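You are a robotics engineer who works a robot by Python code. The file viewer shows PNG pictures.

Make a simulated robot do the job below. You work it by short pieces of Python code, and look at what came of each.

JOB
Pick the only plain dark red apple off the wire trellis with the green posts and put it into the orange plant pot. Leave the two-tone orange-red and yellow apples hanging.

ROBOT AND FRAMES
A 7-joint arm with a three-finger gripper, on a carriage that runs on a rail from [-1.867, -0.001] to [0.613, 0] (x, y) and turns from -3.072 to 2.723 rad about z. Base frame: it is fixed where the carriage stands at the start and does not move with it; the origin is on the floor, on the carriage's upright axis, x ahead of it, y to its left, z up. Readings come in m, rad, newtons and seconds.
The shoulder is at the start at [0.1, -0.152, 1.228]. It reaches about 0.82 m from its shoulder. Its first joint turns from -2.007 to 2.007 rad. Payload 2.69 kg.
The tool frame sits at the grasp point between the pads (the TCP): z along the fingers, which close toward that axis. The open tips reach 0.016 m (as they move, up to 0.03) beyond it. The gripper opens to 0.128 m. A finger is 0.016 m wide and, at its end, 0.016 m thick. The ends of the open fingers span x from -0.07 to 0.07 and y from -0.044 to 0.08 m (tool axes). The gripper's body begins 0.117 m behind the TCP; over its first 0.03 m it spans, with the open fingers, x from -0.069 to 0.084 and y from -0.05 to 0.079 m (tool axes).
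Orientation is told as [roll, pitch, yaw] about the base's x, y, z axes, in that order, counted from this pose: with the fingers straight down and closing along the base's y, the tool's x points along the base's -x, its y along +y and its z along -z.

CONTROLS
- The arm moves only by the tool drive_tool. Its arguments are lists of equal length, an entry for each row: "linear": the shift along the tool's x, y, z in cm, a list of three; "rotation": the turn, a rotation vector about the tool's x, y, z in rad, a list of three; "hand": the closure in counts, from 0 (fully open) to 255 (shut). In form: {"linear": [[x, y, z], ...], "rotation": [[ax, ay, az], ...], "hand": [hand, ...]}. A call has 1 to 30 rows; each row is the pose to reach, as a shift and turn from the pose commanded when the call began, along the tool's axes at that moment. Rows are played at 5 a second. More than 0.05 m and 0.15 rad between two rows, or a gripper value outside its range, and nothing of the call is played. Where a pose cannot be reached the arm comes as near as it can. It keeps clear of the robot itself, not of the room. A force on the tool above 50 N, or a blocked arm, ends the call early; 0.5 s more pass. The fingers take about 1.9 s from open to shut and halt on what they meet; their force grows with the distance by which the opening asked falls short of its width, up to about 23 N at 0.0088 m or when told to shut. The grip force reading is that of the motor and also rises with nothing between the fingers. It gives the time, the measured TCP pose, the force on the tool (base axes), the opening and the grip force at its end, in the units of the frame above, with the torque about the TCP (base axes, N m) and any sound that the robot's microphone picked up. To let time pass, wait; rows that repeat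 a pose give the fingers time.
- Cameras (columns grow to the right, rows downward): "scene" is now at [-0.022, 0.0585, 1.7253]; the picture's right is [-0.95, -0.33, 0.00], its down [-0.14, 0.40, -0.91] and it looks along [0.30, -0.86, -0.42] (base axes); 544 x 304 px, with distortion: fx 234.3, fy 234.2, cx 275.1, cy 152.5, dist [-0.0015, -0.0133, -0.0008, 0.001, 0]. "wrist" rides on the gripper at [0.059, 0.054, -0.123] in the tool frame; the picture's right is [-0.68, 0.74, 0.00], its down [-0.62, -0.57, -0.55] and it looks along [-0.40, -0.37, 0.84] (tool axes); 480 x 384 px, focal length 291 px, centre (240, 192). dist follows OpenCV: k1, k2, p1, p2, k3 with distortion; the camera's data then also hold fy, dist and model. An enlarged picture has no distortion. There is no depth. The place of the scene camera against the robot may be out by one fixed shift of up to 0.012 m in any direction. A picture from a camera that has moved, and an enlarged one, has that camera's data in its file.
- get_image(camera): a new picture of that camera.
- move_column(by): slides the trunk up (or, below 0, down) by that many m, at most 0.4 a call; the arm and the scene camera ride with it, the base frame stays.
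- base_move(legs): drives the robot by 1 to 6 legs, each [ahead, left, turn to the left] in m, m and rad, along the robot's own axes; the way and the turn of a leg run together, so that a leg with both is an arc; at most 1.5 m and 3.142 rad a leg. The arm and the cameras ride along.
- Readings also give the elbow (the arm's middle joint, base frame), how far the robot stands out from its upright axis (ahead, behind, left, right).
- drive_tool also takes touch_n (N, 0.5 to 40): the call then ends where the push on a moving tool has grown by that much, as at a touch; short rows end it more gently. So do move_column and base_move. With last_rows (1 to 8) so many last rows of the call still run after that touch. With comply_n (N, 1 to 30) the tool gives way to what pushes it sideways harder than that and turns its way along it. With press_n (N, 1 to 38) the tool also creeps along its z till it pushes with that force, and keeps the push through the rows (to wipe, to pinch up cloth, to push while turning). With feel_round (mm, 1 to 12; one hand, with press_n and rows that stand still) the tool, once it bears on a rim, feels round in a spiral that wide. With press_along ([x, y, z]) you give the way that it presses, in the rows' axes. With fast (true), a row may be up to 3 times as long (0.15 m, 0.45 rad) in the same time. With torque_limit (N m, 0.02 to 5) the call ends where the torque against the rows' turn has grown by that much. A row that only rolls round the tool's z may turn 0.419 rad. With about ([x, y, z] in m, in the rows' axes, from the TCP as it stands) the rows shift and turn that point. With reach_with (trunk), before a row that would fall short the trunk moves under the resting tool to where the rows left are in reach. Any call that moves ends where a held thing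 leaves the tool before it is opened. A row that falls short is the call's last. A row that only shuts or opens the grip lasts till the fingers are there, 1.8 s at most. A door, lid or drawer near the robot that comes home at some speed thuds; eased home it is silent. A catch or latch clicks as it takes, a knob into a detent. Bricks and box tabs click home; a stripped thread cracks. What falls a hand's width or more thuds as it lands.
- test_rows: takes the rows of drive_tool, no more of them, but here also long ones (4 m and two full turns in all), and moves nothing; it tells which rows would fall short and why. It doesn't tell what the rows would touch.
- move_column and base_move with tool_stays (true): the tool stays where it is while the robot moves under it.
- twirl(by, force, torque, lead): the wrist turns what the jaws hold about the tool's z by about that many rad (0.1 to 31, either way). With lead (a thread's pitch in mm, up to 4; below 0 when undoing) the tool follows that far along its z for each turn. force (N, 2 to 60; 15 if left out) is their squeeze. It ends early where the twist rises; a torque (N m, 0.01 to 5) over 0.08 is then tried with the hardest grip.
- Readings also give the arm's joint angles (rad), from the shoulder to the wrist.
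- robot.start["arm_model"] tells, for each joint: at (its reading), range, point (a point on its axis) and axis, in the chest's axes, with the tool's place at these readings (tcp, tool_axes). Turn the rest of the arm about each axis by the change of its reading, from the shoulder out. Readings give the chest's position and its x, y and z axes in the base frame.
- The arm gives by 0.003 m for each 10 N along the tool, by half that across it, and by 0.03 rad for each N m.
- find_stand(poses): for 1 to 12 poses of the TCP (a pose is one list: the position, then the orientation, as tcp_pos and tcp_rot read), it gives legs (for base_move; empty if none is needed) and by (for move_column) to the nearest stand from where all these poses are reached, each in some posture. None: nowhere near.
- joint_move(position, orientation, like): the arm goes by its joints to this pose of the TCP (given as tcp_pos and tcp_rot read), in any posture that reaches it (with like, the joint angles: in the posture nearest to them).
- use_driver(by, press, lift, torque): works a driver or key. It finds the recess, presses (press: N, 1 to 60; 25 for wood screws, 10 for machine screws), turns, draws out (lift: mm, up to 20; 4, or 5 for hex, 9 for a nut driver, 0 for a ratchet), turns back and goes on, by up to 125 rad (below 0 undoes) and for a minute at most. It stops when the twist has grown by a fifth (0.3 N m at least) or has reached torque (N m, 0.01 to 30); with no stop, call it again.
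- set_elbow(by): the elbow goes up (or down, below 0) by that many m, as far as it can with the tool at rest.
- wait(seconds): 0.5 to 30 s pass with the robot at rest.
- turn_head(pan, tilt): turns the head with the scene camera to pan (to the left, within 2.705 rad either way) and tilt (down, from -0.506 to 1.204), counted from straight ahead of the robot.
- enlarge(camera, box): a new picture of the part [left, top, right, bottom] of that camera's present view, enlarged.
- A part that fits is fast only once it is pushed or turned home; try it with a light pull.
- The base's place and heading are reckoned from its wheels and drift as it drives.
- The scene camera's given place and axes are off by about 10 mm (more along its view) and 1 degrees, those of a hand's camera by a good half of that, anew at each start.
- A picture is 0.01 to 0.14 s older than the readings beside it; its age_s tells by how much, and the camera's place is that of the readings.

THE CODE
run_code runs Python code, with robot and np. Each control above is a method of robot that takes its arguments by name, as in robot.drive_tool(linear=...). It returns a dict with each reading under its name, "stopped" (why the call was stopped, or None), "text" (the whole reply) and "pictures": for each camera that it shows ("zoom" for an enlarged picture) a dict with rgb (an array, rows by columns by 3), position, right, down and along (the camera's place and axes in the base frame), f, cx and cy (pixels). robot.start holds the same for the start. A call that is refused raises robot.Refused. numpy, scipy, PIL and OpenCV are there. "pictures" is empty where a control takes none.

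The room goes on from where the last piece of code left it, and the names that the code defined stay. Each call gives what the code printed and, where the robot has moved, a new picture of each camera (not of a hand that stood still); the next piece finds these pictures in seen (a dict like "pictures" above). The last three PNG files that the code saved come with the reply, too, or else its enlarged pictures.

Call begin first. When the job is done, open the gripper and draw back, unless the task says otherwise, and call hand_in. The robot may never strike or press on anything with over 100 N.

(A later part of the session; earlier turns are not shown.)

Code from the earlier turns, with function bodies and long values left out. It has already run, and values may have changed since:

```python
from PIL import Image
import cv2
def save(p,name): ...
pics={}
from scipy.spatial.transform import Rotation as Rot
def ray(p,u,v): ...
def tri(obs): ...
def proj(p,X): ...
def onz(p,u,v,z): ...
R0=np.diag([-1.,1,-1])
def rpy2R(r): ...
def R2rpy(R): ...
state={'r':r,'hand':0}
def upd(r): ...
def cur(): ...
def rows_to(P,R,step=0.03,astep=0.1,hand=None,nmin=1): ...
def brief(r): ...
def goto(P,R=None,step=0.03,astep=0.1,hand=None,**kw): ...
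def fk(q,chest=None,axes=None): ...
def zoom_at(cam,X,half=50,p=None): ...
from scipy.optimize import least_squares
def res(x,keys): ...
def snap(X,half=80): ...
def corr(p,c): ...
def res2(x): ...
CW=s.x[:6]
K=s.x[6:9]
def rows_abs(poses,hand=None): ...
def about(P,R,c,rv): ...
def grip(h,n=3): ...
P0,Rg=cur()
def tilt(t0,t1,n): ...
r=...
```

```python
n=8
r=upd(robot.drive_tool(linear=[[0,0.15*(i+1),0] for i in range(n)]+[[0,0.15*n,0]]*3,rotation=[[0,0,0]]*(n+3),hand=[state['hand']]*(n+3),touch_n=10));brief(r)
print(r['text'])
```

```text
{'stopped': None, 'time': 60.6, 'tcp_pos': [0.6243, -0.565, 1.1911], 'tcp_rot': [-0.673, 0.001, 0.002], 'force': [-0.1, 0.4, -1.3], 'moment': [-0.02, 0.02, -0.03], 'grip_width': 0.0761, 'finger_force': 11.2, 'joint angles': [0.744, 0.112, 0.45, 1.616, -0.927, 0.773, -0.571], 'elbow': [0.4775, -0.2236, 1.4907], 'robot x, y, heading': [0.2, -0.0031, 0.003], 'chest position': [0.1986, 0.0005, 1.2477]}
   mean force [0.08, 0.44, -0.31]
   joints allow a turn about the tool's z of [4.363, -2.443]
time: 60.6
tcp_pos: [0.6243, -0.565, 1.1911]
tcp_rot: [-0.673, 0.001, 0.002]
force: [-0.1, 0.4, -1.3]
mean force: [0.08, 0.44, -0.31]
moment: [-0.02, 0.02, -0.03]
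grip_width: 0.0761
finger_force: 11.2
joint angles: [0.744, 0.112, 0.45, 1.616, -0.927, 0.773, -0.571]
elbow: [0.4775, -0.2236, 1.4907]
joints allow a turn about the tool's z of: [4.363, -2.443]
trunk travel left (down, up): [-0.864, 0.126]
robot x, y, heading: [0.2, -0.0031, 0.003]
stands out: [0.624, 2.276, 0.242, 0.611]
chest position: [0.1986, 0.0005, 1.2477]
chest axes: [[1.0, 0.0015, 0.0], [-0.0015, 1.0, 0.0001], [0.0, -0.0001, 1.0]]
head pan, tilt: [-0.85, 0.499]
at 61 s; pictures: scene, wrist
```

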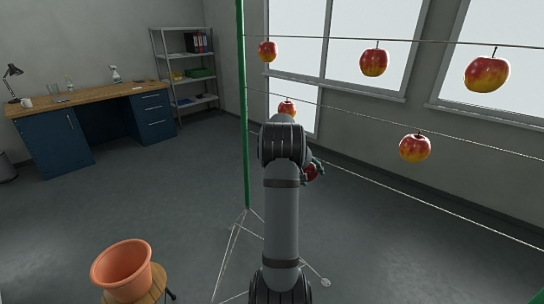

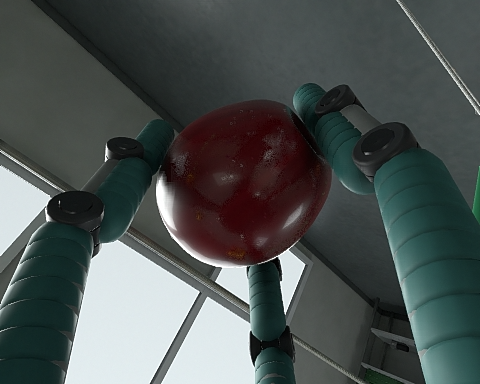

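```python
P,R=cur()
r=goto(P+[0,0.04,-0.012],R,step=0.005,touch_n=6)
if not r['stopped']:
    r=goto([0.63,-0.42,1.18],R,step=0.015,touch_n=6)
r=upd(robot.wait(seconds=1));brief(r)
```

```text
{'stopped': None, 'time': 62.9, 'tcp_pos': [0.6242, -0.526, 1.1788], 'tcp_rot': [-0.675, 0.002, 0.005], 'force': [0.4, 0.9, -0.1], 'moment': [-0.01, 0.02, 0.0], 'grip_width': 0.0761, 'finger_force': 11.3, 'joint angles': [0.67, 0.141, 0.377, 1.798, -1.026, 0.714, -0.38], 'elbow': [0.4784, -0.1966, 1.5015], 'robot x, y, heading': [0.2, -0.0031, 0.003], 'chest position': [0.1986, 0.0006, 1.2477]}
   joints allow a turn about the tool's z of [4.189, -2.618]
{'stopped': None, 'time': 67.5, 'tcp_pos': [0.6303, -0.4198, 1.1799], 'tcp_rot': [-0.675, 0.002, 0.005], 'force': [-0.4, 0.2, -0.4], 'moment': [0.0, 0.01, 0.0], 'grip_width': 0.0761, 'finger_force': 11.1, 'joint angles': [0.489, 0.15, 0.187, 2.084, -1.152, 0.771, -0.129], 'elbow': [0.4689, -0.123, 1.5226], 'robot x, y, heading': [0.2, -0.0031, 0.003], 'chest position': [0.1985, 0.0006, 1.2477]}
   joints allow a turn about the tool's z of [3.84, -2.793]
{'stopped': None, 'time': 68.5, 'tcp_pos': [0.6303, -0.4202, 1.1798], 'tcp_rot': [-0.675, 0.002, 0.003], 'force': [0.0, 0.4, -0.6], 'moment': [0.01, 0.02, 0.01], 'grip_width': 0.0761, 'finger_force': 10.9, 'joint angles': [0.489, 0.15, 0.187, 2.084, -1.15, 0.771, -0.131], 'elbow': [0.4683, -0.1244, 1.5198], 'robot x, y, heading': [0.2, -0.0031, 0.003], 'chest position': [0.1986, 0.0005, 1.2477]}
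   mean force [0.22, -0.2, -0.37]
at 69 s; pictures: scene, wrist
```

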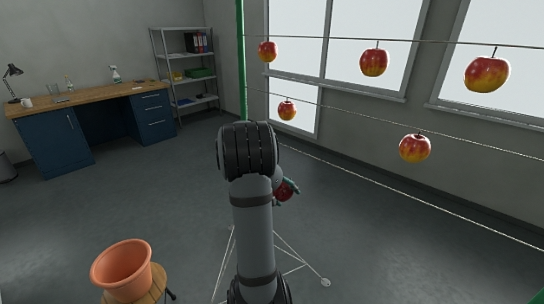

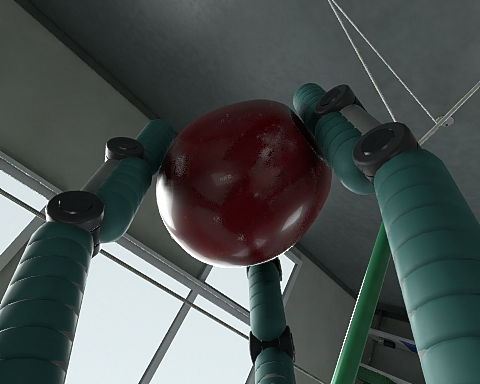

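```python
r=goto([0.66,-0.28,1.15],rpy2R([-0.15,0,0]),step=0.02,astep=0.06)
r=upd(robot.turn_head(pan=-0.1,tilt=0.7))
feet=[onz(pics['zp0'],u,v,0.015) for u,v in [(229,265),(311,280),(332,211),(256,200)]]
print(feet,np.mean(feet,0))
pics['s3'],pics['zp1']=zoom_at('scene',[1.45,0,0.45],50)
```

```text
{'stopped': None, 'time': 70.8, 'tcp_pos': [0.661, -0.2793, 1.1524], 'tcp_rot': [-0.15, -0.003, -0.001], 'force': [0.1, 0.5, -2.0], 'moment': [-0.02, -0.02, -0.02], 'grip_width': 0.0761, 'finger_force': 11.5, 'joint angles': [0.536, 0.002, 0.204, 1.918, -0.456, 1.107, -0.747], 'elbow': [0.4753, -0.1279, 1.5243], 'robot x, y, heading': [0.2001, -0.0031, 0.003], 'chest position': [0.1985, 0.0006, 1.2477]}
   joints allow a turn about the tool's z of [4.014, -2.443]
[array([1.2917, 0.1965, 0.015 ]), array([ 1.1663, -0.029 ,  0.015 ]), array([ 1.401 , -0.1553,  0.015 ]), array([1.5216, 0.0749, 0.015 ])] [1.3452 0.0218 0.015 ]
at 72 s; pictures: scene, wrist, 080_zoom.png
```

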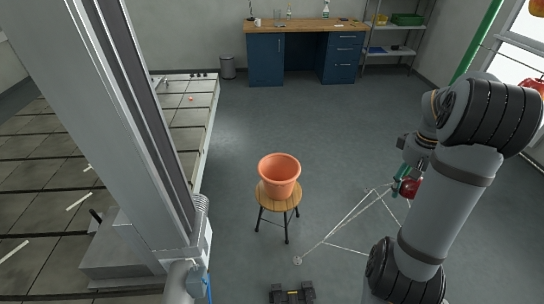

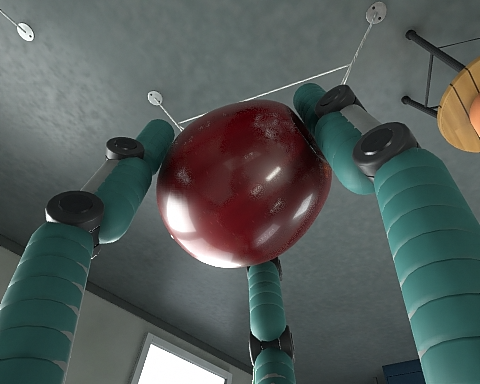

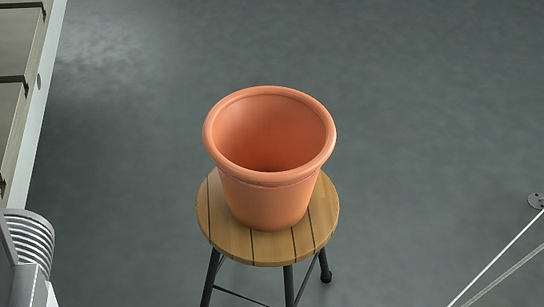

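```python
rim={'zp0':[(205,91),(215,68),(245,52),(275,49),(305,60),(319,80),(312,102),(285,120),(255,124),(222,115)],
     'zp1':[(203,132),(213,107),(240,90),(272,86),(305,94),(328,111),(337,135),(327,162),(300,179),(268,184),(235,176),(212,158)]}
def fitrim(obs,x0,prior=None):
    def f(x):
        rr=[]
        for p,pts in obs:
            for u,v in pts:
                X=onz(p,u,v,x[2]); rr.append(np.hypot(*(X[:2]-x[:2]))-x[3])
        if prior: rr+=prior(x)
        return rr
    s=least_squares(f,x0); return s.x,np.std(s.fun)
print(fitrim([(pics[k],rim[k]) for k in rim],[1.35,0.02,0.65,0.12]))
for k in rim: print(k,fitrim([(pics[k],rim[k])],[1.35,0.02,0.65,0.12],lambda x:[10*(x[0]-1.345)]))
seat=[(196,208),(205,180),(335,190),(339,210),(330,238),(300,260),(265,266),(230,258),(205,237)]
print('seat',fitrim([(pics['zp1'],seat)],[1.35,0.02,0.45,0.15],lambda x:[10*(x[0]-1.345)]))
print('lamp',tri([(pics['h0'],153,277),(pics['h1'],338,245)]))
print('lamp plug',tri([(pics['h0'],177,245),(pics['h1'],373,245),(pics['s3'],203,270)]))
print('fins',tri([(pics['h0'],166,184),(pics['s3'],202,198),(pics['h1'],947-544,190)]))
print('plate corner', onz(pics['s3'],220,80,0.2), onz(pics['h0'],150,300,0.2))
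print('rail end',onz(pics['s3'],291,290,0.03),'foot',onz(pics['s3'],297,260,0.0))
```

```text
(array([1.283 , 0.0275, 0.6912, 0.1395]), np.float64(0.003973340803472578))
zp0 (array([1.345 , 0.0177, 0.6411, 0.147 ]), np.float64(0.003302007140156499))
zp1 (array([1.345 , 0.0233, 0.6312, 0.1473]), np.float64(0.0026534060650731115))
seat (array([1.345 , 0.0264, 0.3885, 0.1702]), np.float64(0.001098215393270735))
lamp (array([0.5835, 0.5053, 0.6653]), [0.0023, 0.0023])
lamp plug (array([0.6991, 0.408 , 0.6829]), [0.004, 0.0079, 0.0114])
fins (array([1.0846, 0.4712, 0.7043]), [0.0087, 0.0051, 0.0107])
plate corner [3.8534 0.6727 0.2   ] [0.702  0.6799 0.2   ]
rail end [ 0.8177 -0.0014  0.03  ] foot [ 1.0228 -0.0778  0.    ]
at 72 s; pictures: none, as the robot has not moved
```

```python
RD=rpy2R([0,0,0])
r=goto([0.70,-0.10,1.10],RD,step=0.02,astep=0.06)
r=upd(robot.base_move(legs=[[0.39,0,0]]));brief(r)
r=upd(robot.turn_head(pan=-0.2,tilt=0.95))
print(r['stands out'])
```

```text
{'stopped': None, 'time': 74.8, 'tcp_pos': [0.6995, -0.1003, 1.0986], 'tcp_rot': [0.003, 0.002, -0.002], 'force': [-0.3, -0.4, 0.4], 'moment': [0.04, -0.02, 0.01], 'grip_width': 0.0761, 'finger_force': 11.2, 'joint angles': [0.274, -0.073, 0.25, 2.094, -0.243, 0.932, -0.447], 'elbow': [0.5138, -0.0617, 1.5172], 'robot x, y, heading': [0.2, -0.0031, 0.003], 'chest position': [0.1983, 0.0001, 1.2477]}
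   joints allow a turn about the tool's z of [3.665, -2.793]
{'stopped': None, 'time': 77.8, 'tcp_pos': [1.0877, -0.1001, 1.0998], 'tcp_rot': [0.003, 0.002, -0.002], 'force': [-0.4, 0.8, -0.2], 'moment': [0.01, -0.02, 0.01], 'grip_width': 0.0761, 'finger_force': 11.3, 'joint angles': [0.274, -0.073, 0.25, 2.094, -0.243, 0.934, -0.447], 'elbow': [0.902, -0.0621, 1.5201], 'robot x, y, heading': [0.5884, -0.0008, 0.004], 'chest position': [0.5871, -0.0002, 1.2471]}
[0.571, 2.664, 0.226, 0.219]
at 79 s; pictures: scene, wrist
```

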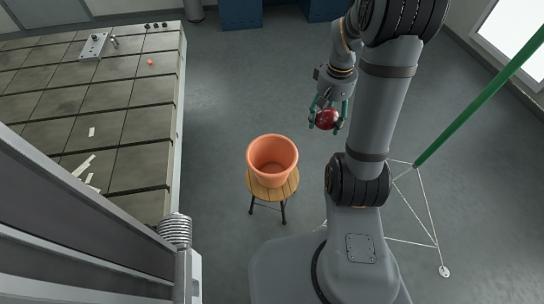

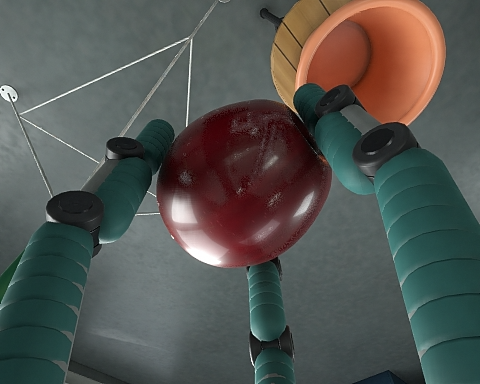

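```python
pics['s4'],pics['zp2']=zoom_at('scene',[1.31,0.025,0.58],42)
pics['w5']=robot.get_image(camera='wrist')['pictures']['wrist']
pics['zw5']=robot.enlarge(camera='wrist',box=[265,0,465,160])['pictures']['zoom']
r=goto([1.22,0.03,1.08],RD,step=0.02)
pics['w6']=robot.get_image(camera='wrist')['pictures']['wrist']
```

```text
{'stopped': None, 'time': 81.5, 'tcp_pos': [1.219, 0.0315, 1.0799], 'tcp_rot': [0.001, 0.001, -0.002], 'force': [-0.5, 0.7, -0.8], 'moment': [0.0, 0.02, 0.0], 'grip_width': 0.0761, 'finger_force': 11.6, 'joint angles': [0.031, -0.115, 0.648, 1.487, -0.325, 1.182, -0.236], 'elbow': [1.0076, 0.0127, 1.4542], 'robot x, y, heading': [0.5885, -0.0008, 0.004], 'chest position': [0.5882, 0.0009, 1.2473]}
   joints allow a turn about the tool's z of [3.491, -2.793]
at 81 s; pictures: scene, wrist, 087_zoom.png, 089_zoom.png
```

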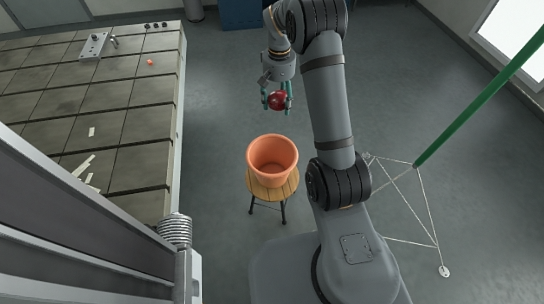

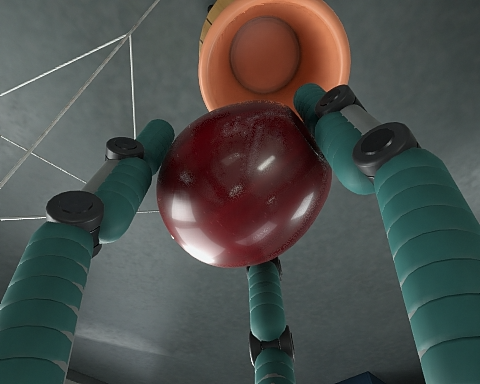

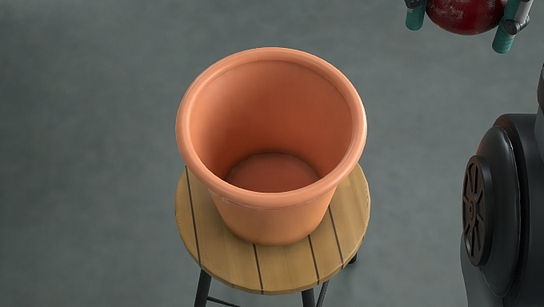

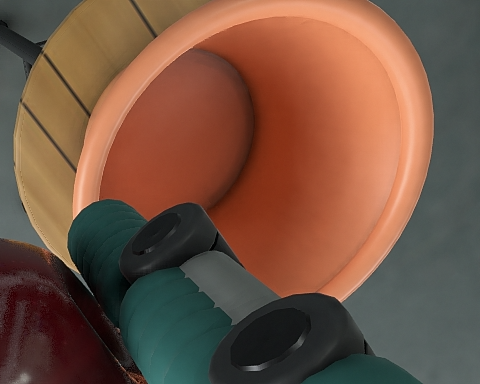

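```python
pics['zw6']=robot.enlarge(camera='wrist',box=[185,0,365,144])['pictures']['zoom']
r=upd(robot.move_column(by=-0.2));brief(r)
pics['w7']=robot.get_image(camera='wrist')['pictures']['wrist']
pics['zw7']=robot.enlarge(camera='wrist',box=[150,0,400,200])['pictures']['zoom']
```

```text
{'stopped': None, 'time': 84.5, 'tcp_pos': [1.2206, 0.0296, 0.8808], 'tcp_rot': [0.001, -0.001, -0.002], 'force': [0.1, 0.4, -1.0], 'moment': [-0.01, 0.02, 0.03], 'grip_width': 0.0761, 'finger_force': 11.0, 'joint angles': [0.038, -0.124, 0.649, 1.485, -0.323, 1.182, -0.236], 'elbow': [1.005, 0.0089, 1.257], 'robot x, y, heading': [0.5885, -0.0008, 0.004], 'chest position': [0.5866, -0.0, 1.0476]}
at 84 s; pictures: scene, wrist, 093_zoom.png, 096_zoom.png
```

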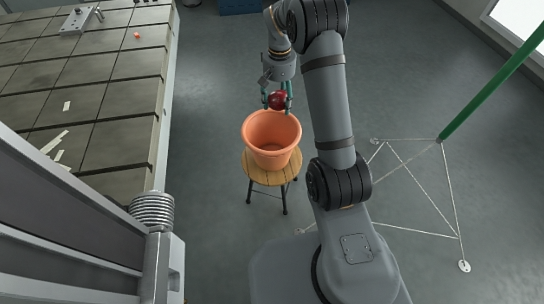

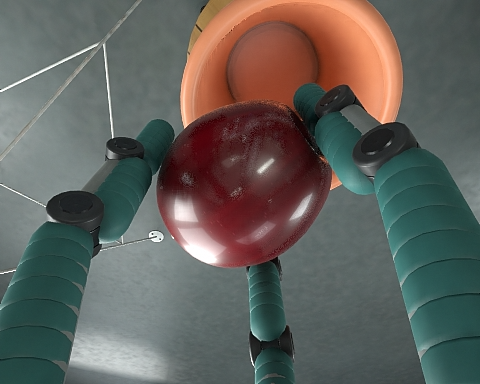

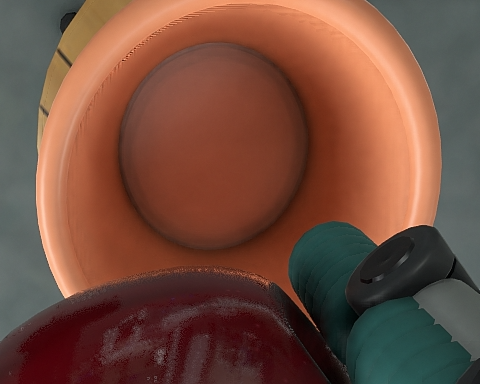

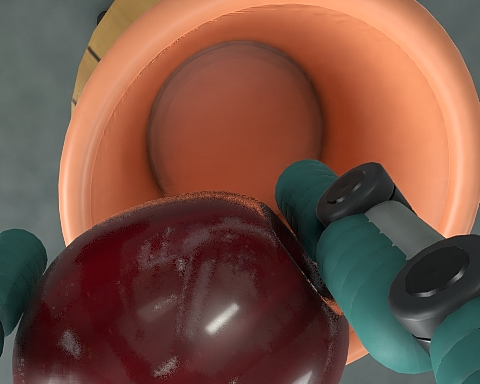

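```python
rimw={'zw5':[(74,210),(80,160),(125,68),(170,26),(218,0),(367,0),(410,42),(430,90),(433,140),(420,198),(385,258),(345,300)],
      'zw6':[(64,296),(44,250),(36,195),(46,120),(80,58),(135,0),(365,0),(410,50),(434,110),(441,170),(434,222)],
      'zw7':[(65,243),(58,190),(68,130),(100,62),(160,0),(414,0),(455,48),(476,100),(474,228)]}
flo={'zw5':[(200,48),(232,62),(250,92),(254,125),(244,165),(220,202)],
     'zw6':[(120,150),(130,102),(165,60),(215,42),(265,57),(298,95),(308,140),(297,190),(262,232),(212,249),(165,237),(132,200)],
     'zw7':[(147,140),(157,97),(190,58),(240,40),(285,55),(315,90),(324,130),(162,190)]}
inn={'zw5':[(100,190),(115,135),(160,75),(220,33),(290,17),(350,35),(390,78),(402,130),(388,200),(350,260)],
     'zw6':[(68,200),(75,130),(110,72),(165,25),(240,5),(310,15),(375,65),(410,130),(415,190)],
     'zw7':[(92,210),(95,155),(125,90),(185,32),(250,7),(320,8),(385,40),(430,100),(448,170),(445,220)]}
for nm,D,x0 in (('rim',rimw,[1.3,0.02,0.65,0.14]),('inner',inn,[1.3,0.02,0.65,0.12]),('floor',flo,[1.3,0.02,0.42,0.08])):
    print(nm,fitrim([(corr(pics[k],CW),D[k]) for k in D],x0), fitrim([(pics[k],D[k]) for k in D],x0))
rim['zp2']=[(176,125),(186,92),(220,60),(272,47),(320,58),(355,88),(367,125),(358,162),(325,192),(270,202),(215,190),(186,162)]
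print(fitrim([(pics[k],rim[k]) for k in rim],[1.35,0.02,0.65,0.12]))
```

```text
rim (array([1.3008, 0.0439, 0.6312, 0.1412]), np.float64(0.0008817800613101902)) (array([1.2927, 0.0507, 0.6276, 0.1414]), np.float64(0.0014788167402422347))
inner (array([1.302 , 0.0441, 0.6247, 0.1211]), np.float64(0.0015262002221751911)) (array([1.2945, 0.0508, 0.6206, 0.1214]), np.float64(0.0019809989801448857))
floor (array([1.3009, 0.0445, 0.4058, 0.0891]), np.float64(0.0010796992866961477)) (array([1.2907, 0.0513, 0.4053, 0.0888]), np.float64(0.0017699451503085074))
(array([1.3092, 0.0256, 0.6683, 0.1411]), np.float64(0.004299105523851968))
at 84 s; pictures: none, as the robot has not moved
```

```python
RP=Rot.from_euler('y',-0.11).as_matrix()@Rot.from_euler('z',-2.4).as_matrix()@R0
print('camera offset',RP@np.array([0.059,0.054,-0.123]))
T=np.array([1.297,0.044,0.80])
print(robot.test_rows(**rows_abs([(np.array([1.25,0.04,0.85]),RP),(T,RP),(T-[0,0,0.1],RP)]))['text'])
r=goto([1.25,0.04,0.85],RP,astep=0.09)
r=goto(T,RP,step=0.015)
```

```text
camera offset [0.066 0.    0.131]
every row is in reach
{'stopped': None, 'time': 90.3, 'tcp_pos': [1.2485, 0.0423, 0.8485], 'tcp_rot': [0.076, 0.079, -2.398], 'force': [-0.2, 0.2, -0.7], 'moment': [-0.02, 0.0, 0.01], 'grip_width': 0.0761, 'finger_force': 10.8, 'joint angles': [-0.314, 0.333, 0.719, 1.504, -0.251, 0.944, 2.133], 'elbow': [1.0112, 0.0464, 1.2401], 'robot x, y, heading': [0.5885, -0.0008, 0.004], 'chest position': [0.5864, -0.0001, 1.0476]}
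   joints allow a turn about the tool's z of [1.047, -5.411]
{'stopped': None, 'time': 91.7, 'tcp_pos': [1.2975, 0.042, 0.801], 'tcp_rot': [0.076, 0.078, -2.395], 'force': [-0.1, -0.6, -0.3], 'moment': [0.04, 0.01, -0.01], 'grip_width': 0.0761, 'finger_force': 11.0, 'joint angles': [-0.264, 0.26, 0.965, 1.206, -0.272, 1.007, 2.136], 'elbow': [1.0576, 0.0436, 1.1802], 'robot x, y, heading': [0.5885, -0.0008, 0.004], 'chest position': [0.5863, -0.0001, 1.0476]}
   joints allow a turn about the tool's z of [1.047, -5.236]
at 92 s; pictures: scene, wrist
```

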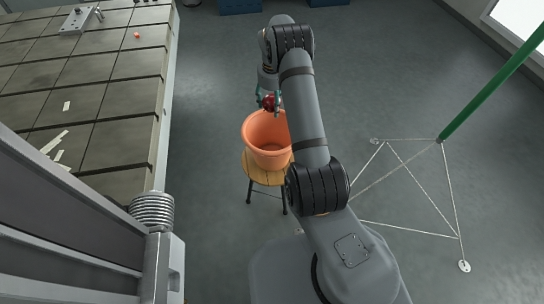

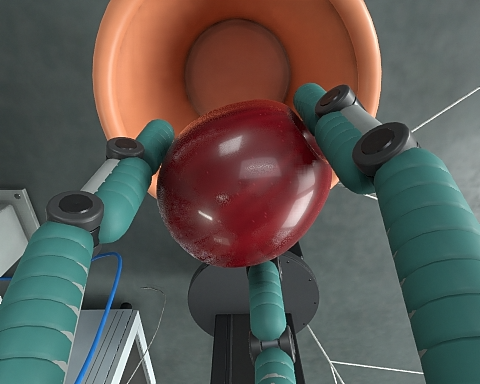

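```python
def overlay(p,name,circles):
    im=cv2.resize(np.asarray(p['rgb']).astype(np.uint8),None,fx=2,fy=2,interpolation=cv2.INTER_CUBIC).copy()
    for (x,y,z,rad) in circles:
        for a in np.linspace(0,2*np.pi,48):
            X=np.array([x+rad*np.cos(a),y+rad*np.sin(a),z])
            if (X-p['position'])@p['along']<0.02: continue
            u,v=proj(p,X)
            cv2.circle(im,(int(2*u),int(2*v)),2,(0,0,255),-1)
    Image.fromarray(im).save(name)
circ=[(1.301,0.044,0.631,0.141),(1.301,0.0445,0.406,0.089)]
overlay(corr(seen['wrist'],CW),'ov1.png',circ)
r=upd(robot.move_column(by=-0.19,touch_n=5));brief(r)
overlay(corr(robot.get_image(camera='wrist')['pictures']['wrist'],CW),'ov2.png',circ)
```

```text
{'stopped': None, 'time': 104.3, 'tcp_pos': [1.2982, 0.0422, 0.6106], 'tcp_rot': [0.076, 0.077, -2.395], 'force': [0.3, -0.3, -0.5], 'moment': [0.03, 0.02, -0.03], 'grip_width': 0.0761, 'finger_force': 11.2, 'joint angles': [-0.246, 0.236, 0.962, 1.21, -0.274, 1.005, 2.143], 'elbow': [1.0527, 0.0409, 0.9916], 'robot x, y, heading': [0.5885, -0.0008, 0.004], 'chest position': [0.5883, 0.0002, 0.8575]}
at 104 s; pictures: scene, wrist, ov1.png, ov2.png
```

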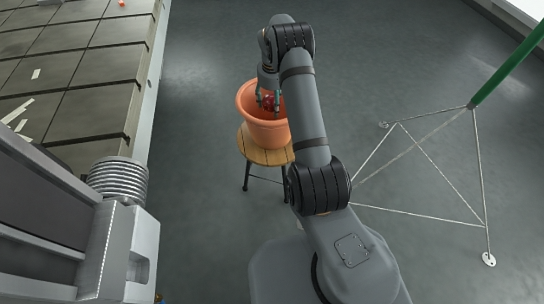

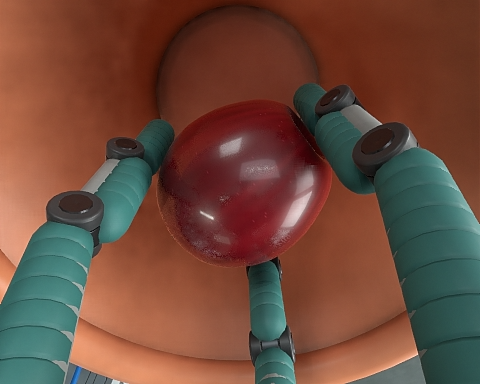

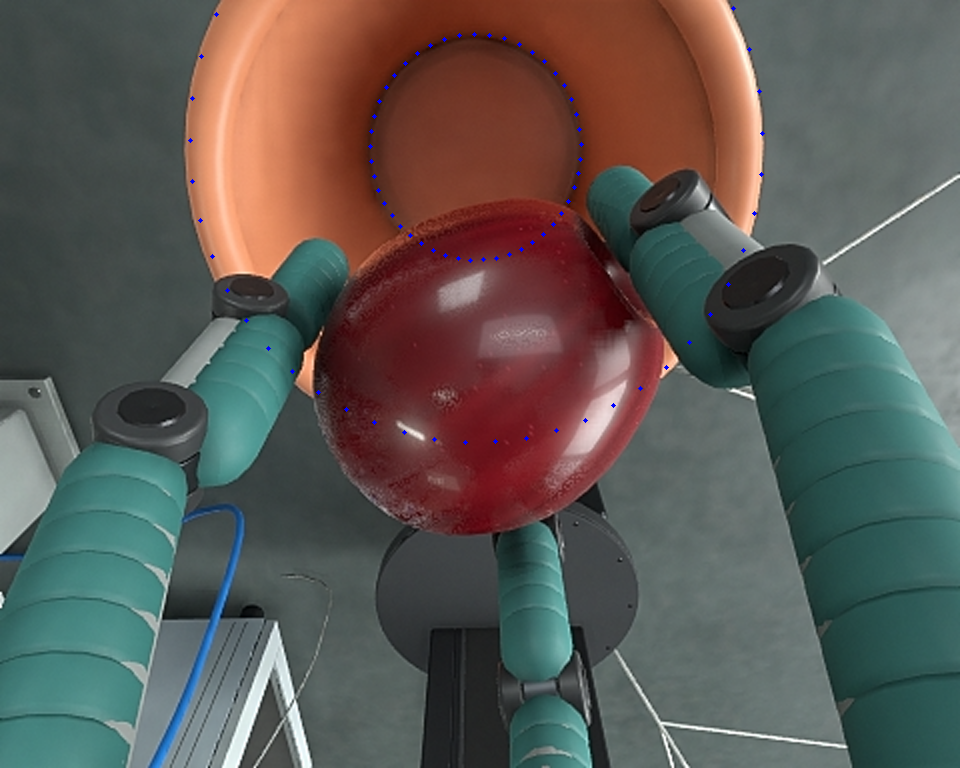

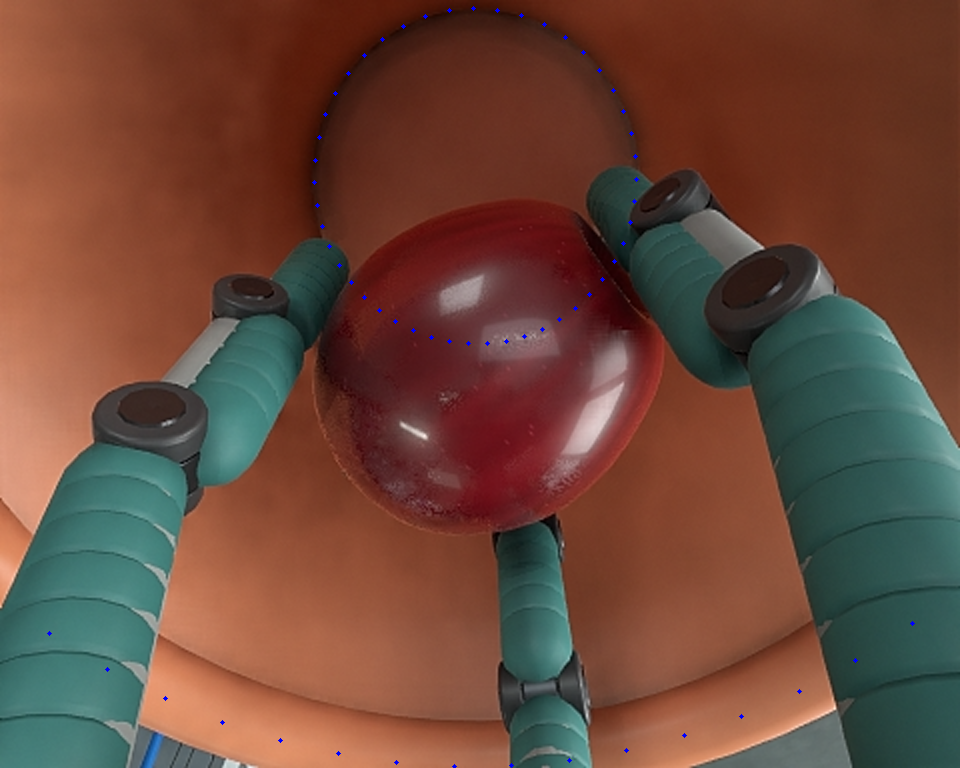

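```python
r=upd(robot.move_column(by=-0.125,touch_n=4));brief(r)
if not r['stopped']:
    P,R=cur()
    r=goto([P[0]+0.001,P[1]+0.001,0.425],R,step=0.0021,touch_n=2.5)
r=upd(robot.wait(seconds=1));brief(r)
z=robot.enlarge(camera='scene',box=[205,30,335,170])
```

```text
{'stopped': None, 'time': 112.8, 'tcp_pos': [1.297, 0.0429, 0.4861], 'tcp_rot': [0.076, 0.077, -2.395], 'force': [-0.1, -0.5, -0.7], 'moment': [0.0, 0.0, -0.01], 'grip_width': 0.0761, 'finger_force': 10.5, 'joint angles': [-0.255, 0.248, 0.969, 1.211, -0.271, 0.997, 2.143], 'elbow': [1.0546, 0.0415, 0.8667], 'robot x, y, heading': [0.5885, -0.0008, 0.004], 'chest position': [0.5869, 0.0001, 0.7358]}
{'stopped': "stopped in row 21: the force on the tool changed by as much as was asked; the commanded pose now lies on the row's line, as far along as the tool got", 'time': 117.6, 'tcp_pos': [1.297, 0.0439, 0.4462], 'tcp_rot': [0.076, 0.076, -2.395], 'force': [-0.8, 0.1, -0.8], 'moment': [-0.02, 0.05, -0.03], 'grip_width': 0.0761, 'finger_force': 10.9, 'joint angles': [-0.265, 0.26, 1.054, 1.21, -0.243, 0.897, 2.171], 'elbow': [1.0657, 0.0418, 0.847], 'robot x, y, heading': [0.5885, -0.0008, 0.004], 'chest position': [0.5869, 0.0001, 0.7358]}
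   joints allow a turn about the tool's z of [0.873, -5.236]
   stopped in row 21 the force on the tool changed by as much as was asked; the commanded pose now lies on the row's line, as far along as the tool got
{'stopped': None, 'time': 118.6, 'tcp_pos': [1.297, 0.0439, 0.4463], 'tcp_rot': [0.076, 0.076, -2.395], 'force': [0.0, -0.6, 1.0], 'moment': [0.0, 0.04, -0.03], 'grip_width': 0.0761, 'finger_force': 10.8, 'joint angles': [-0.265, 0.26, 1.054, 1.211, -0.241, 0.897, 2.171], 'elbow': [1.0657, 0.0418, 0.847], 'robot x, y, heading': [0.5885, -0.0008, 0.004], 'chest position': [0.5868, 0.0001, 0.7358]}
   mean force [0.09, 0.1, 0.51]
at 119 s; pictures: scene, wrist, 108_zoom.png
```

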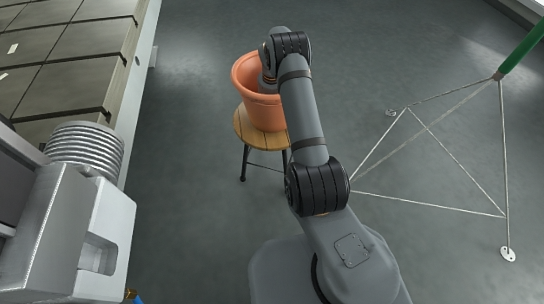

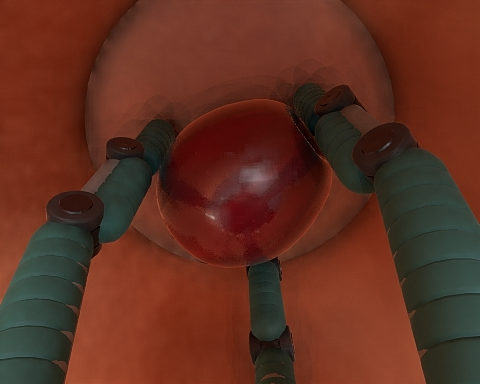

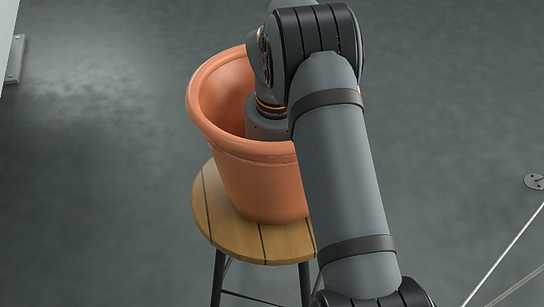

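```python
for h in (100,88,68): r=grip(h,4)
r=upd(robot.wait(seconds=2));brief(r)
```

```text
100 None 0.0822 9.3 [0.0, 0.1, -0.2] [-0.01, 0.0, -0.01] [1.2974, 0.0438, 0.4462]
88 None 0.0837 0.0 [-0.2, -0.8, -0.3] [-0.01, 0.0, -0.03] [1.2974, 0.0438, 0.4461]
68 None 0.0936 0.1 [-1.1, 0.7, -0.3] [-0.02, 0.03, -0.02] [1.2974, 0.0439, 0.4461]
{'stopped': None, 'time': 123.8, 'tcp_pos': [1.2974, 0.0439, 0.4461], 'tcp_rot': [0.069, 0.084, -2.396], 'force': [-0.2, -0.9, -0.2], 'moment': [-0.01, -0.01, -0.02], 'grip_width': 0.0936, 'finger_force': 0.0, 'joint angles': [-0.262, 0.26, 1.054, 1.21, -0.229, 0.895, 2.159], 'elbow': [1.0638, 0.0425, 0.849], 'robot x, y, heading': [0.5885, -0.0008, 0.004], 'chest position': [0.5869, 0.0001, 0.7358]}
   mean force [-0.17, 0.12, -0.09]
at 124 s; pictures: scene, wrist
```

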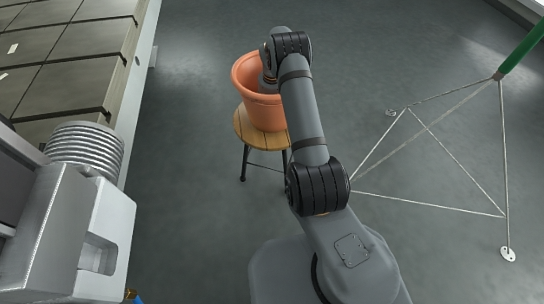

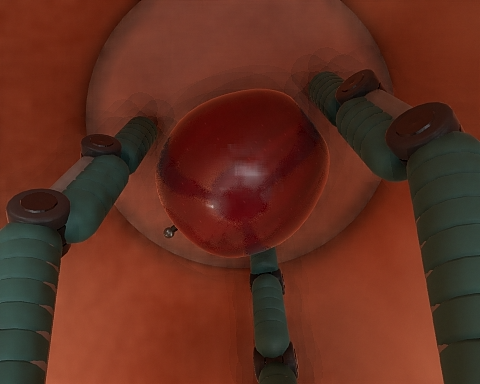

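```python
P,R=cur()
r=goto([P[0],P[1],0.53],R,step=0.006,touch_n=4)
if not r['stopped']:
    r=upd(robot.move_column(by=0.28,touch_n=5));brief(r)
if not r['stopped']:
    r=grip(0,4)
```

```text
{'stopped': None, 'time': 127.7, 'tcp_pos': [1.2985, 0.044, 0.5311], 'tcp_rot': [0.069, 0.084, -2.396], 'force': [0.1, 0.0, -0.8], 'moment': [0.01, 0.01, 0.01], 'grip_width': 0.0936, 'finger_force': 0.1, 'joint angles': [-0.239, 0.23, 0.892, 1.171, -0.304, 1.136, 2.094], 'elbow': [1.0462, 0.0409, 0.8891], 'robot x, y, heading': [0.5885, -0.0008, 0.004], 'chest position': [0.5869, 0.0001, 0.7358]}
   joints allow a turn about the tool's z of [1.047, -5.236]
{'stopped': None, 'time': 145.7, 'tcp_pos': [1.2979, 0.0446, 0.8112], 'tcp_rot': [0.069, 0.084, -2.396], 'force': [0.1, 0.3, 0.3], 'moment': [0.01, -0.01, 0.01], 'grip_width': 0.0936, 'finger_force': 0.1, 'joint angles': [-0.239, 0.23, 0.888, 1.164, -0.309, 1.148, 2.093], 'elbow': [1.0451, 0.0403, 1.1661], 'robot x, y, heading': [0.5885, -0.0008, 0.004], 'chest position': [0.5864, -0.0002, 1.013]}
0 None 0.1274 0.1 [0.1, -1.1, 0.5] [0.02, 0.0, 0.0] [1.298, 0.0446, 0.8112]
at 147 s; pictures: scene, wrist
```

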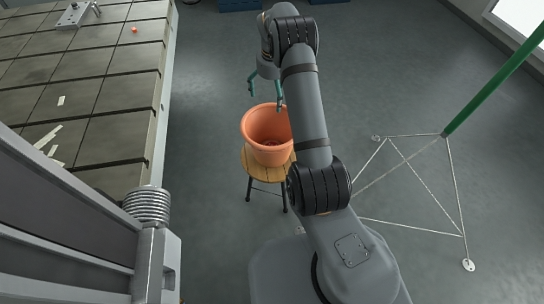

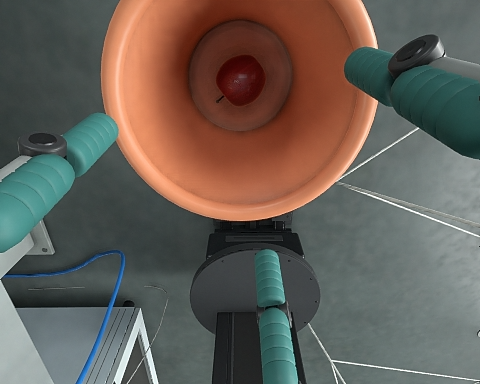

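```python
r=upd(robot.move_column(by=0.23));brief(r)
overlay(corr(robot.get_image(camera='wrist')['pictures']['wrist'],CW),'ov3.png',circ)
r=upd(robot.turn_head(pan=-1.7,tilt=0.35))
r=upd(robot.wait(seconds=2))
```

```text
{'stopped': None, 'time': 150.4, 'tcp_pos': [1.2968, 0.0441, 1.0405], 'tcp_rot': [0.069, 0.084, -2.396], 'force': [0.5, -0.4, -0.7], 'moment': [0.05, -0.02, 0.02], 'grip_width': 0.1274, 'finger_force': 0.0, 'joint angles': [-0.248, 0.241, 0.895, 1.169, -0.304, 1.134, 2.094], 'elbow': [1.044, 0.0406, 1.3991], 'robot x, y, heading': [0.5885, -0.0008, 0.004], 'chest position': [0.5875, -0.0001, 1.2463]}
at 154 s; pictures: scene, wrist, ov3.png
```

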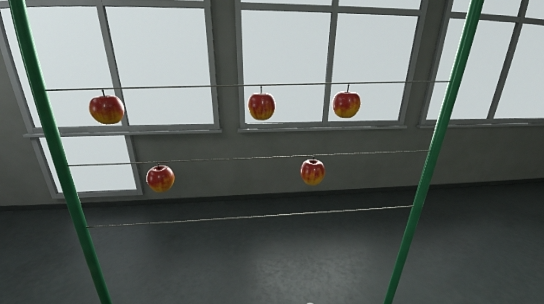

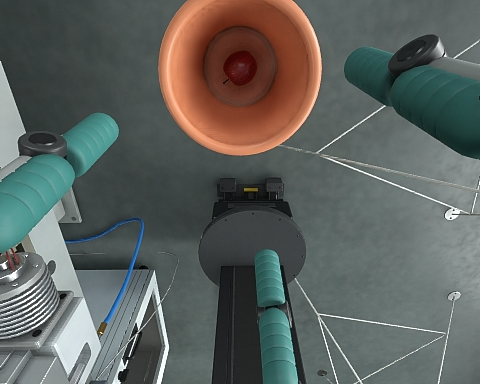

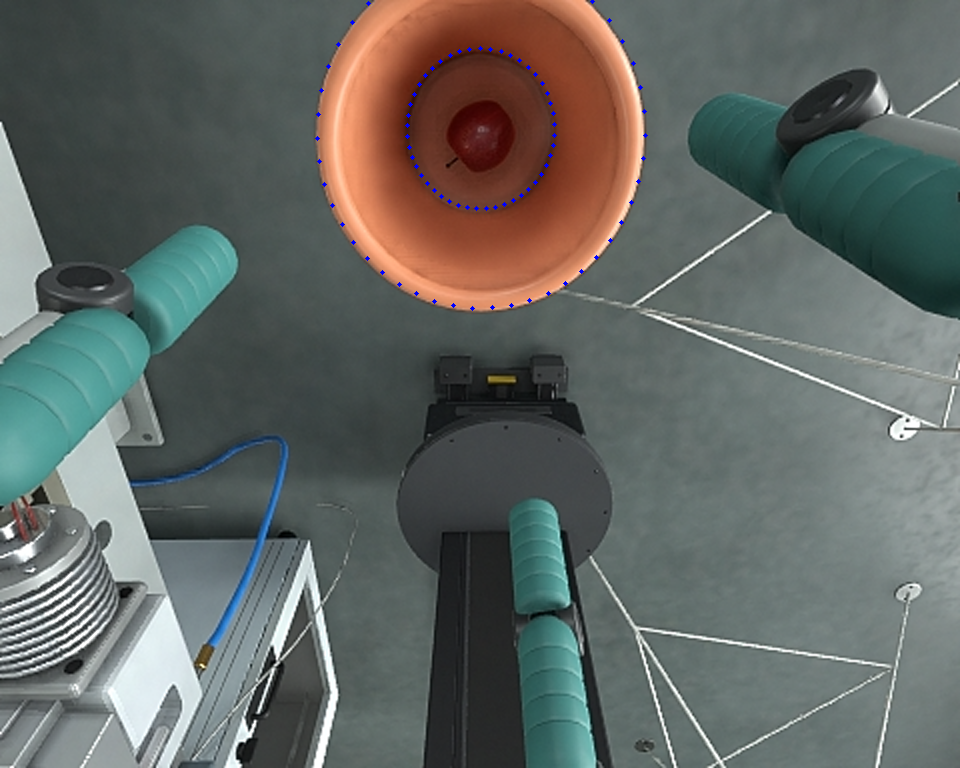

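Request:
hand_in()

```text
Handed in.
```

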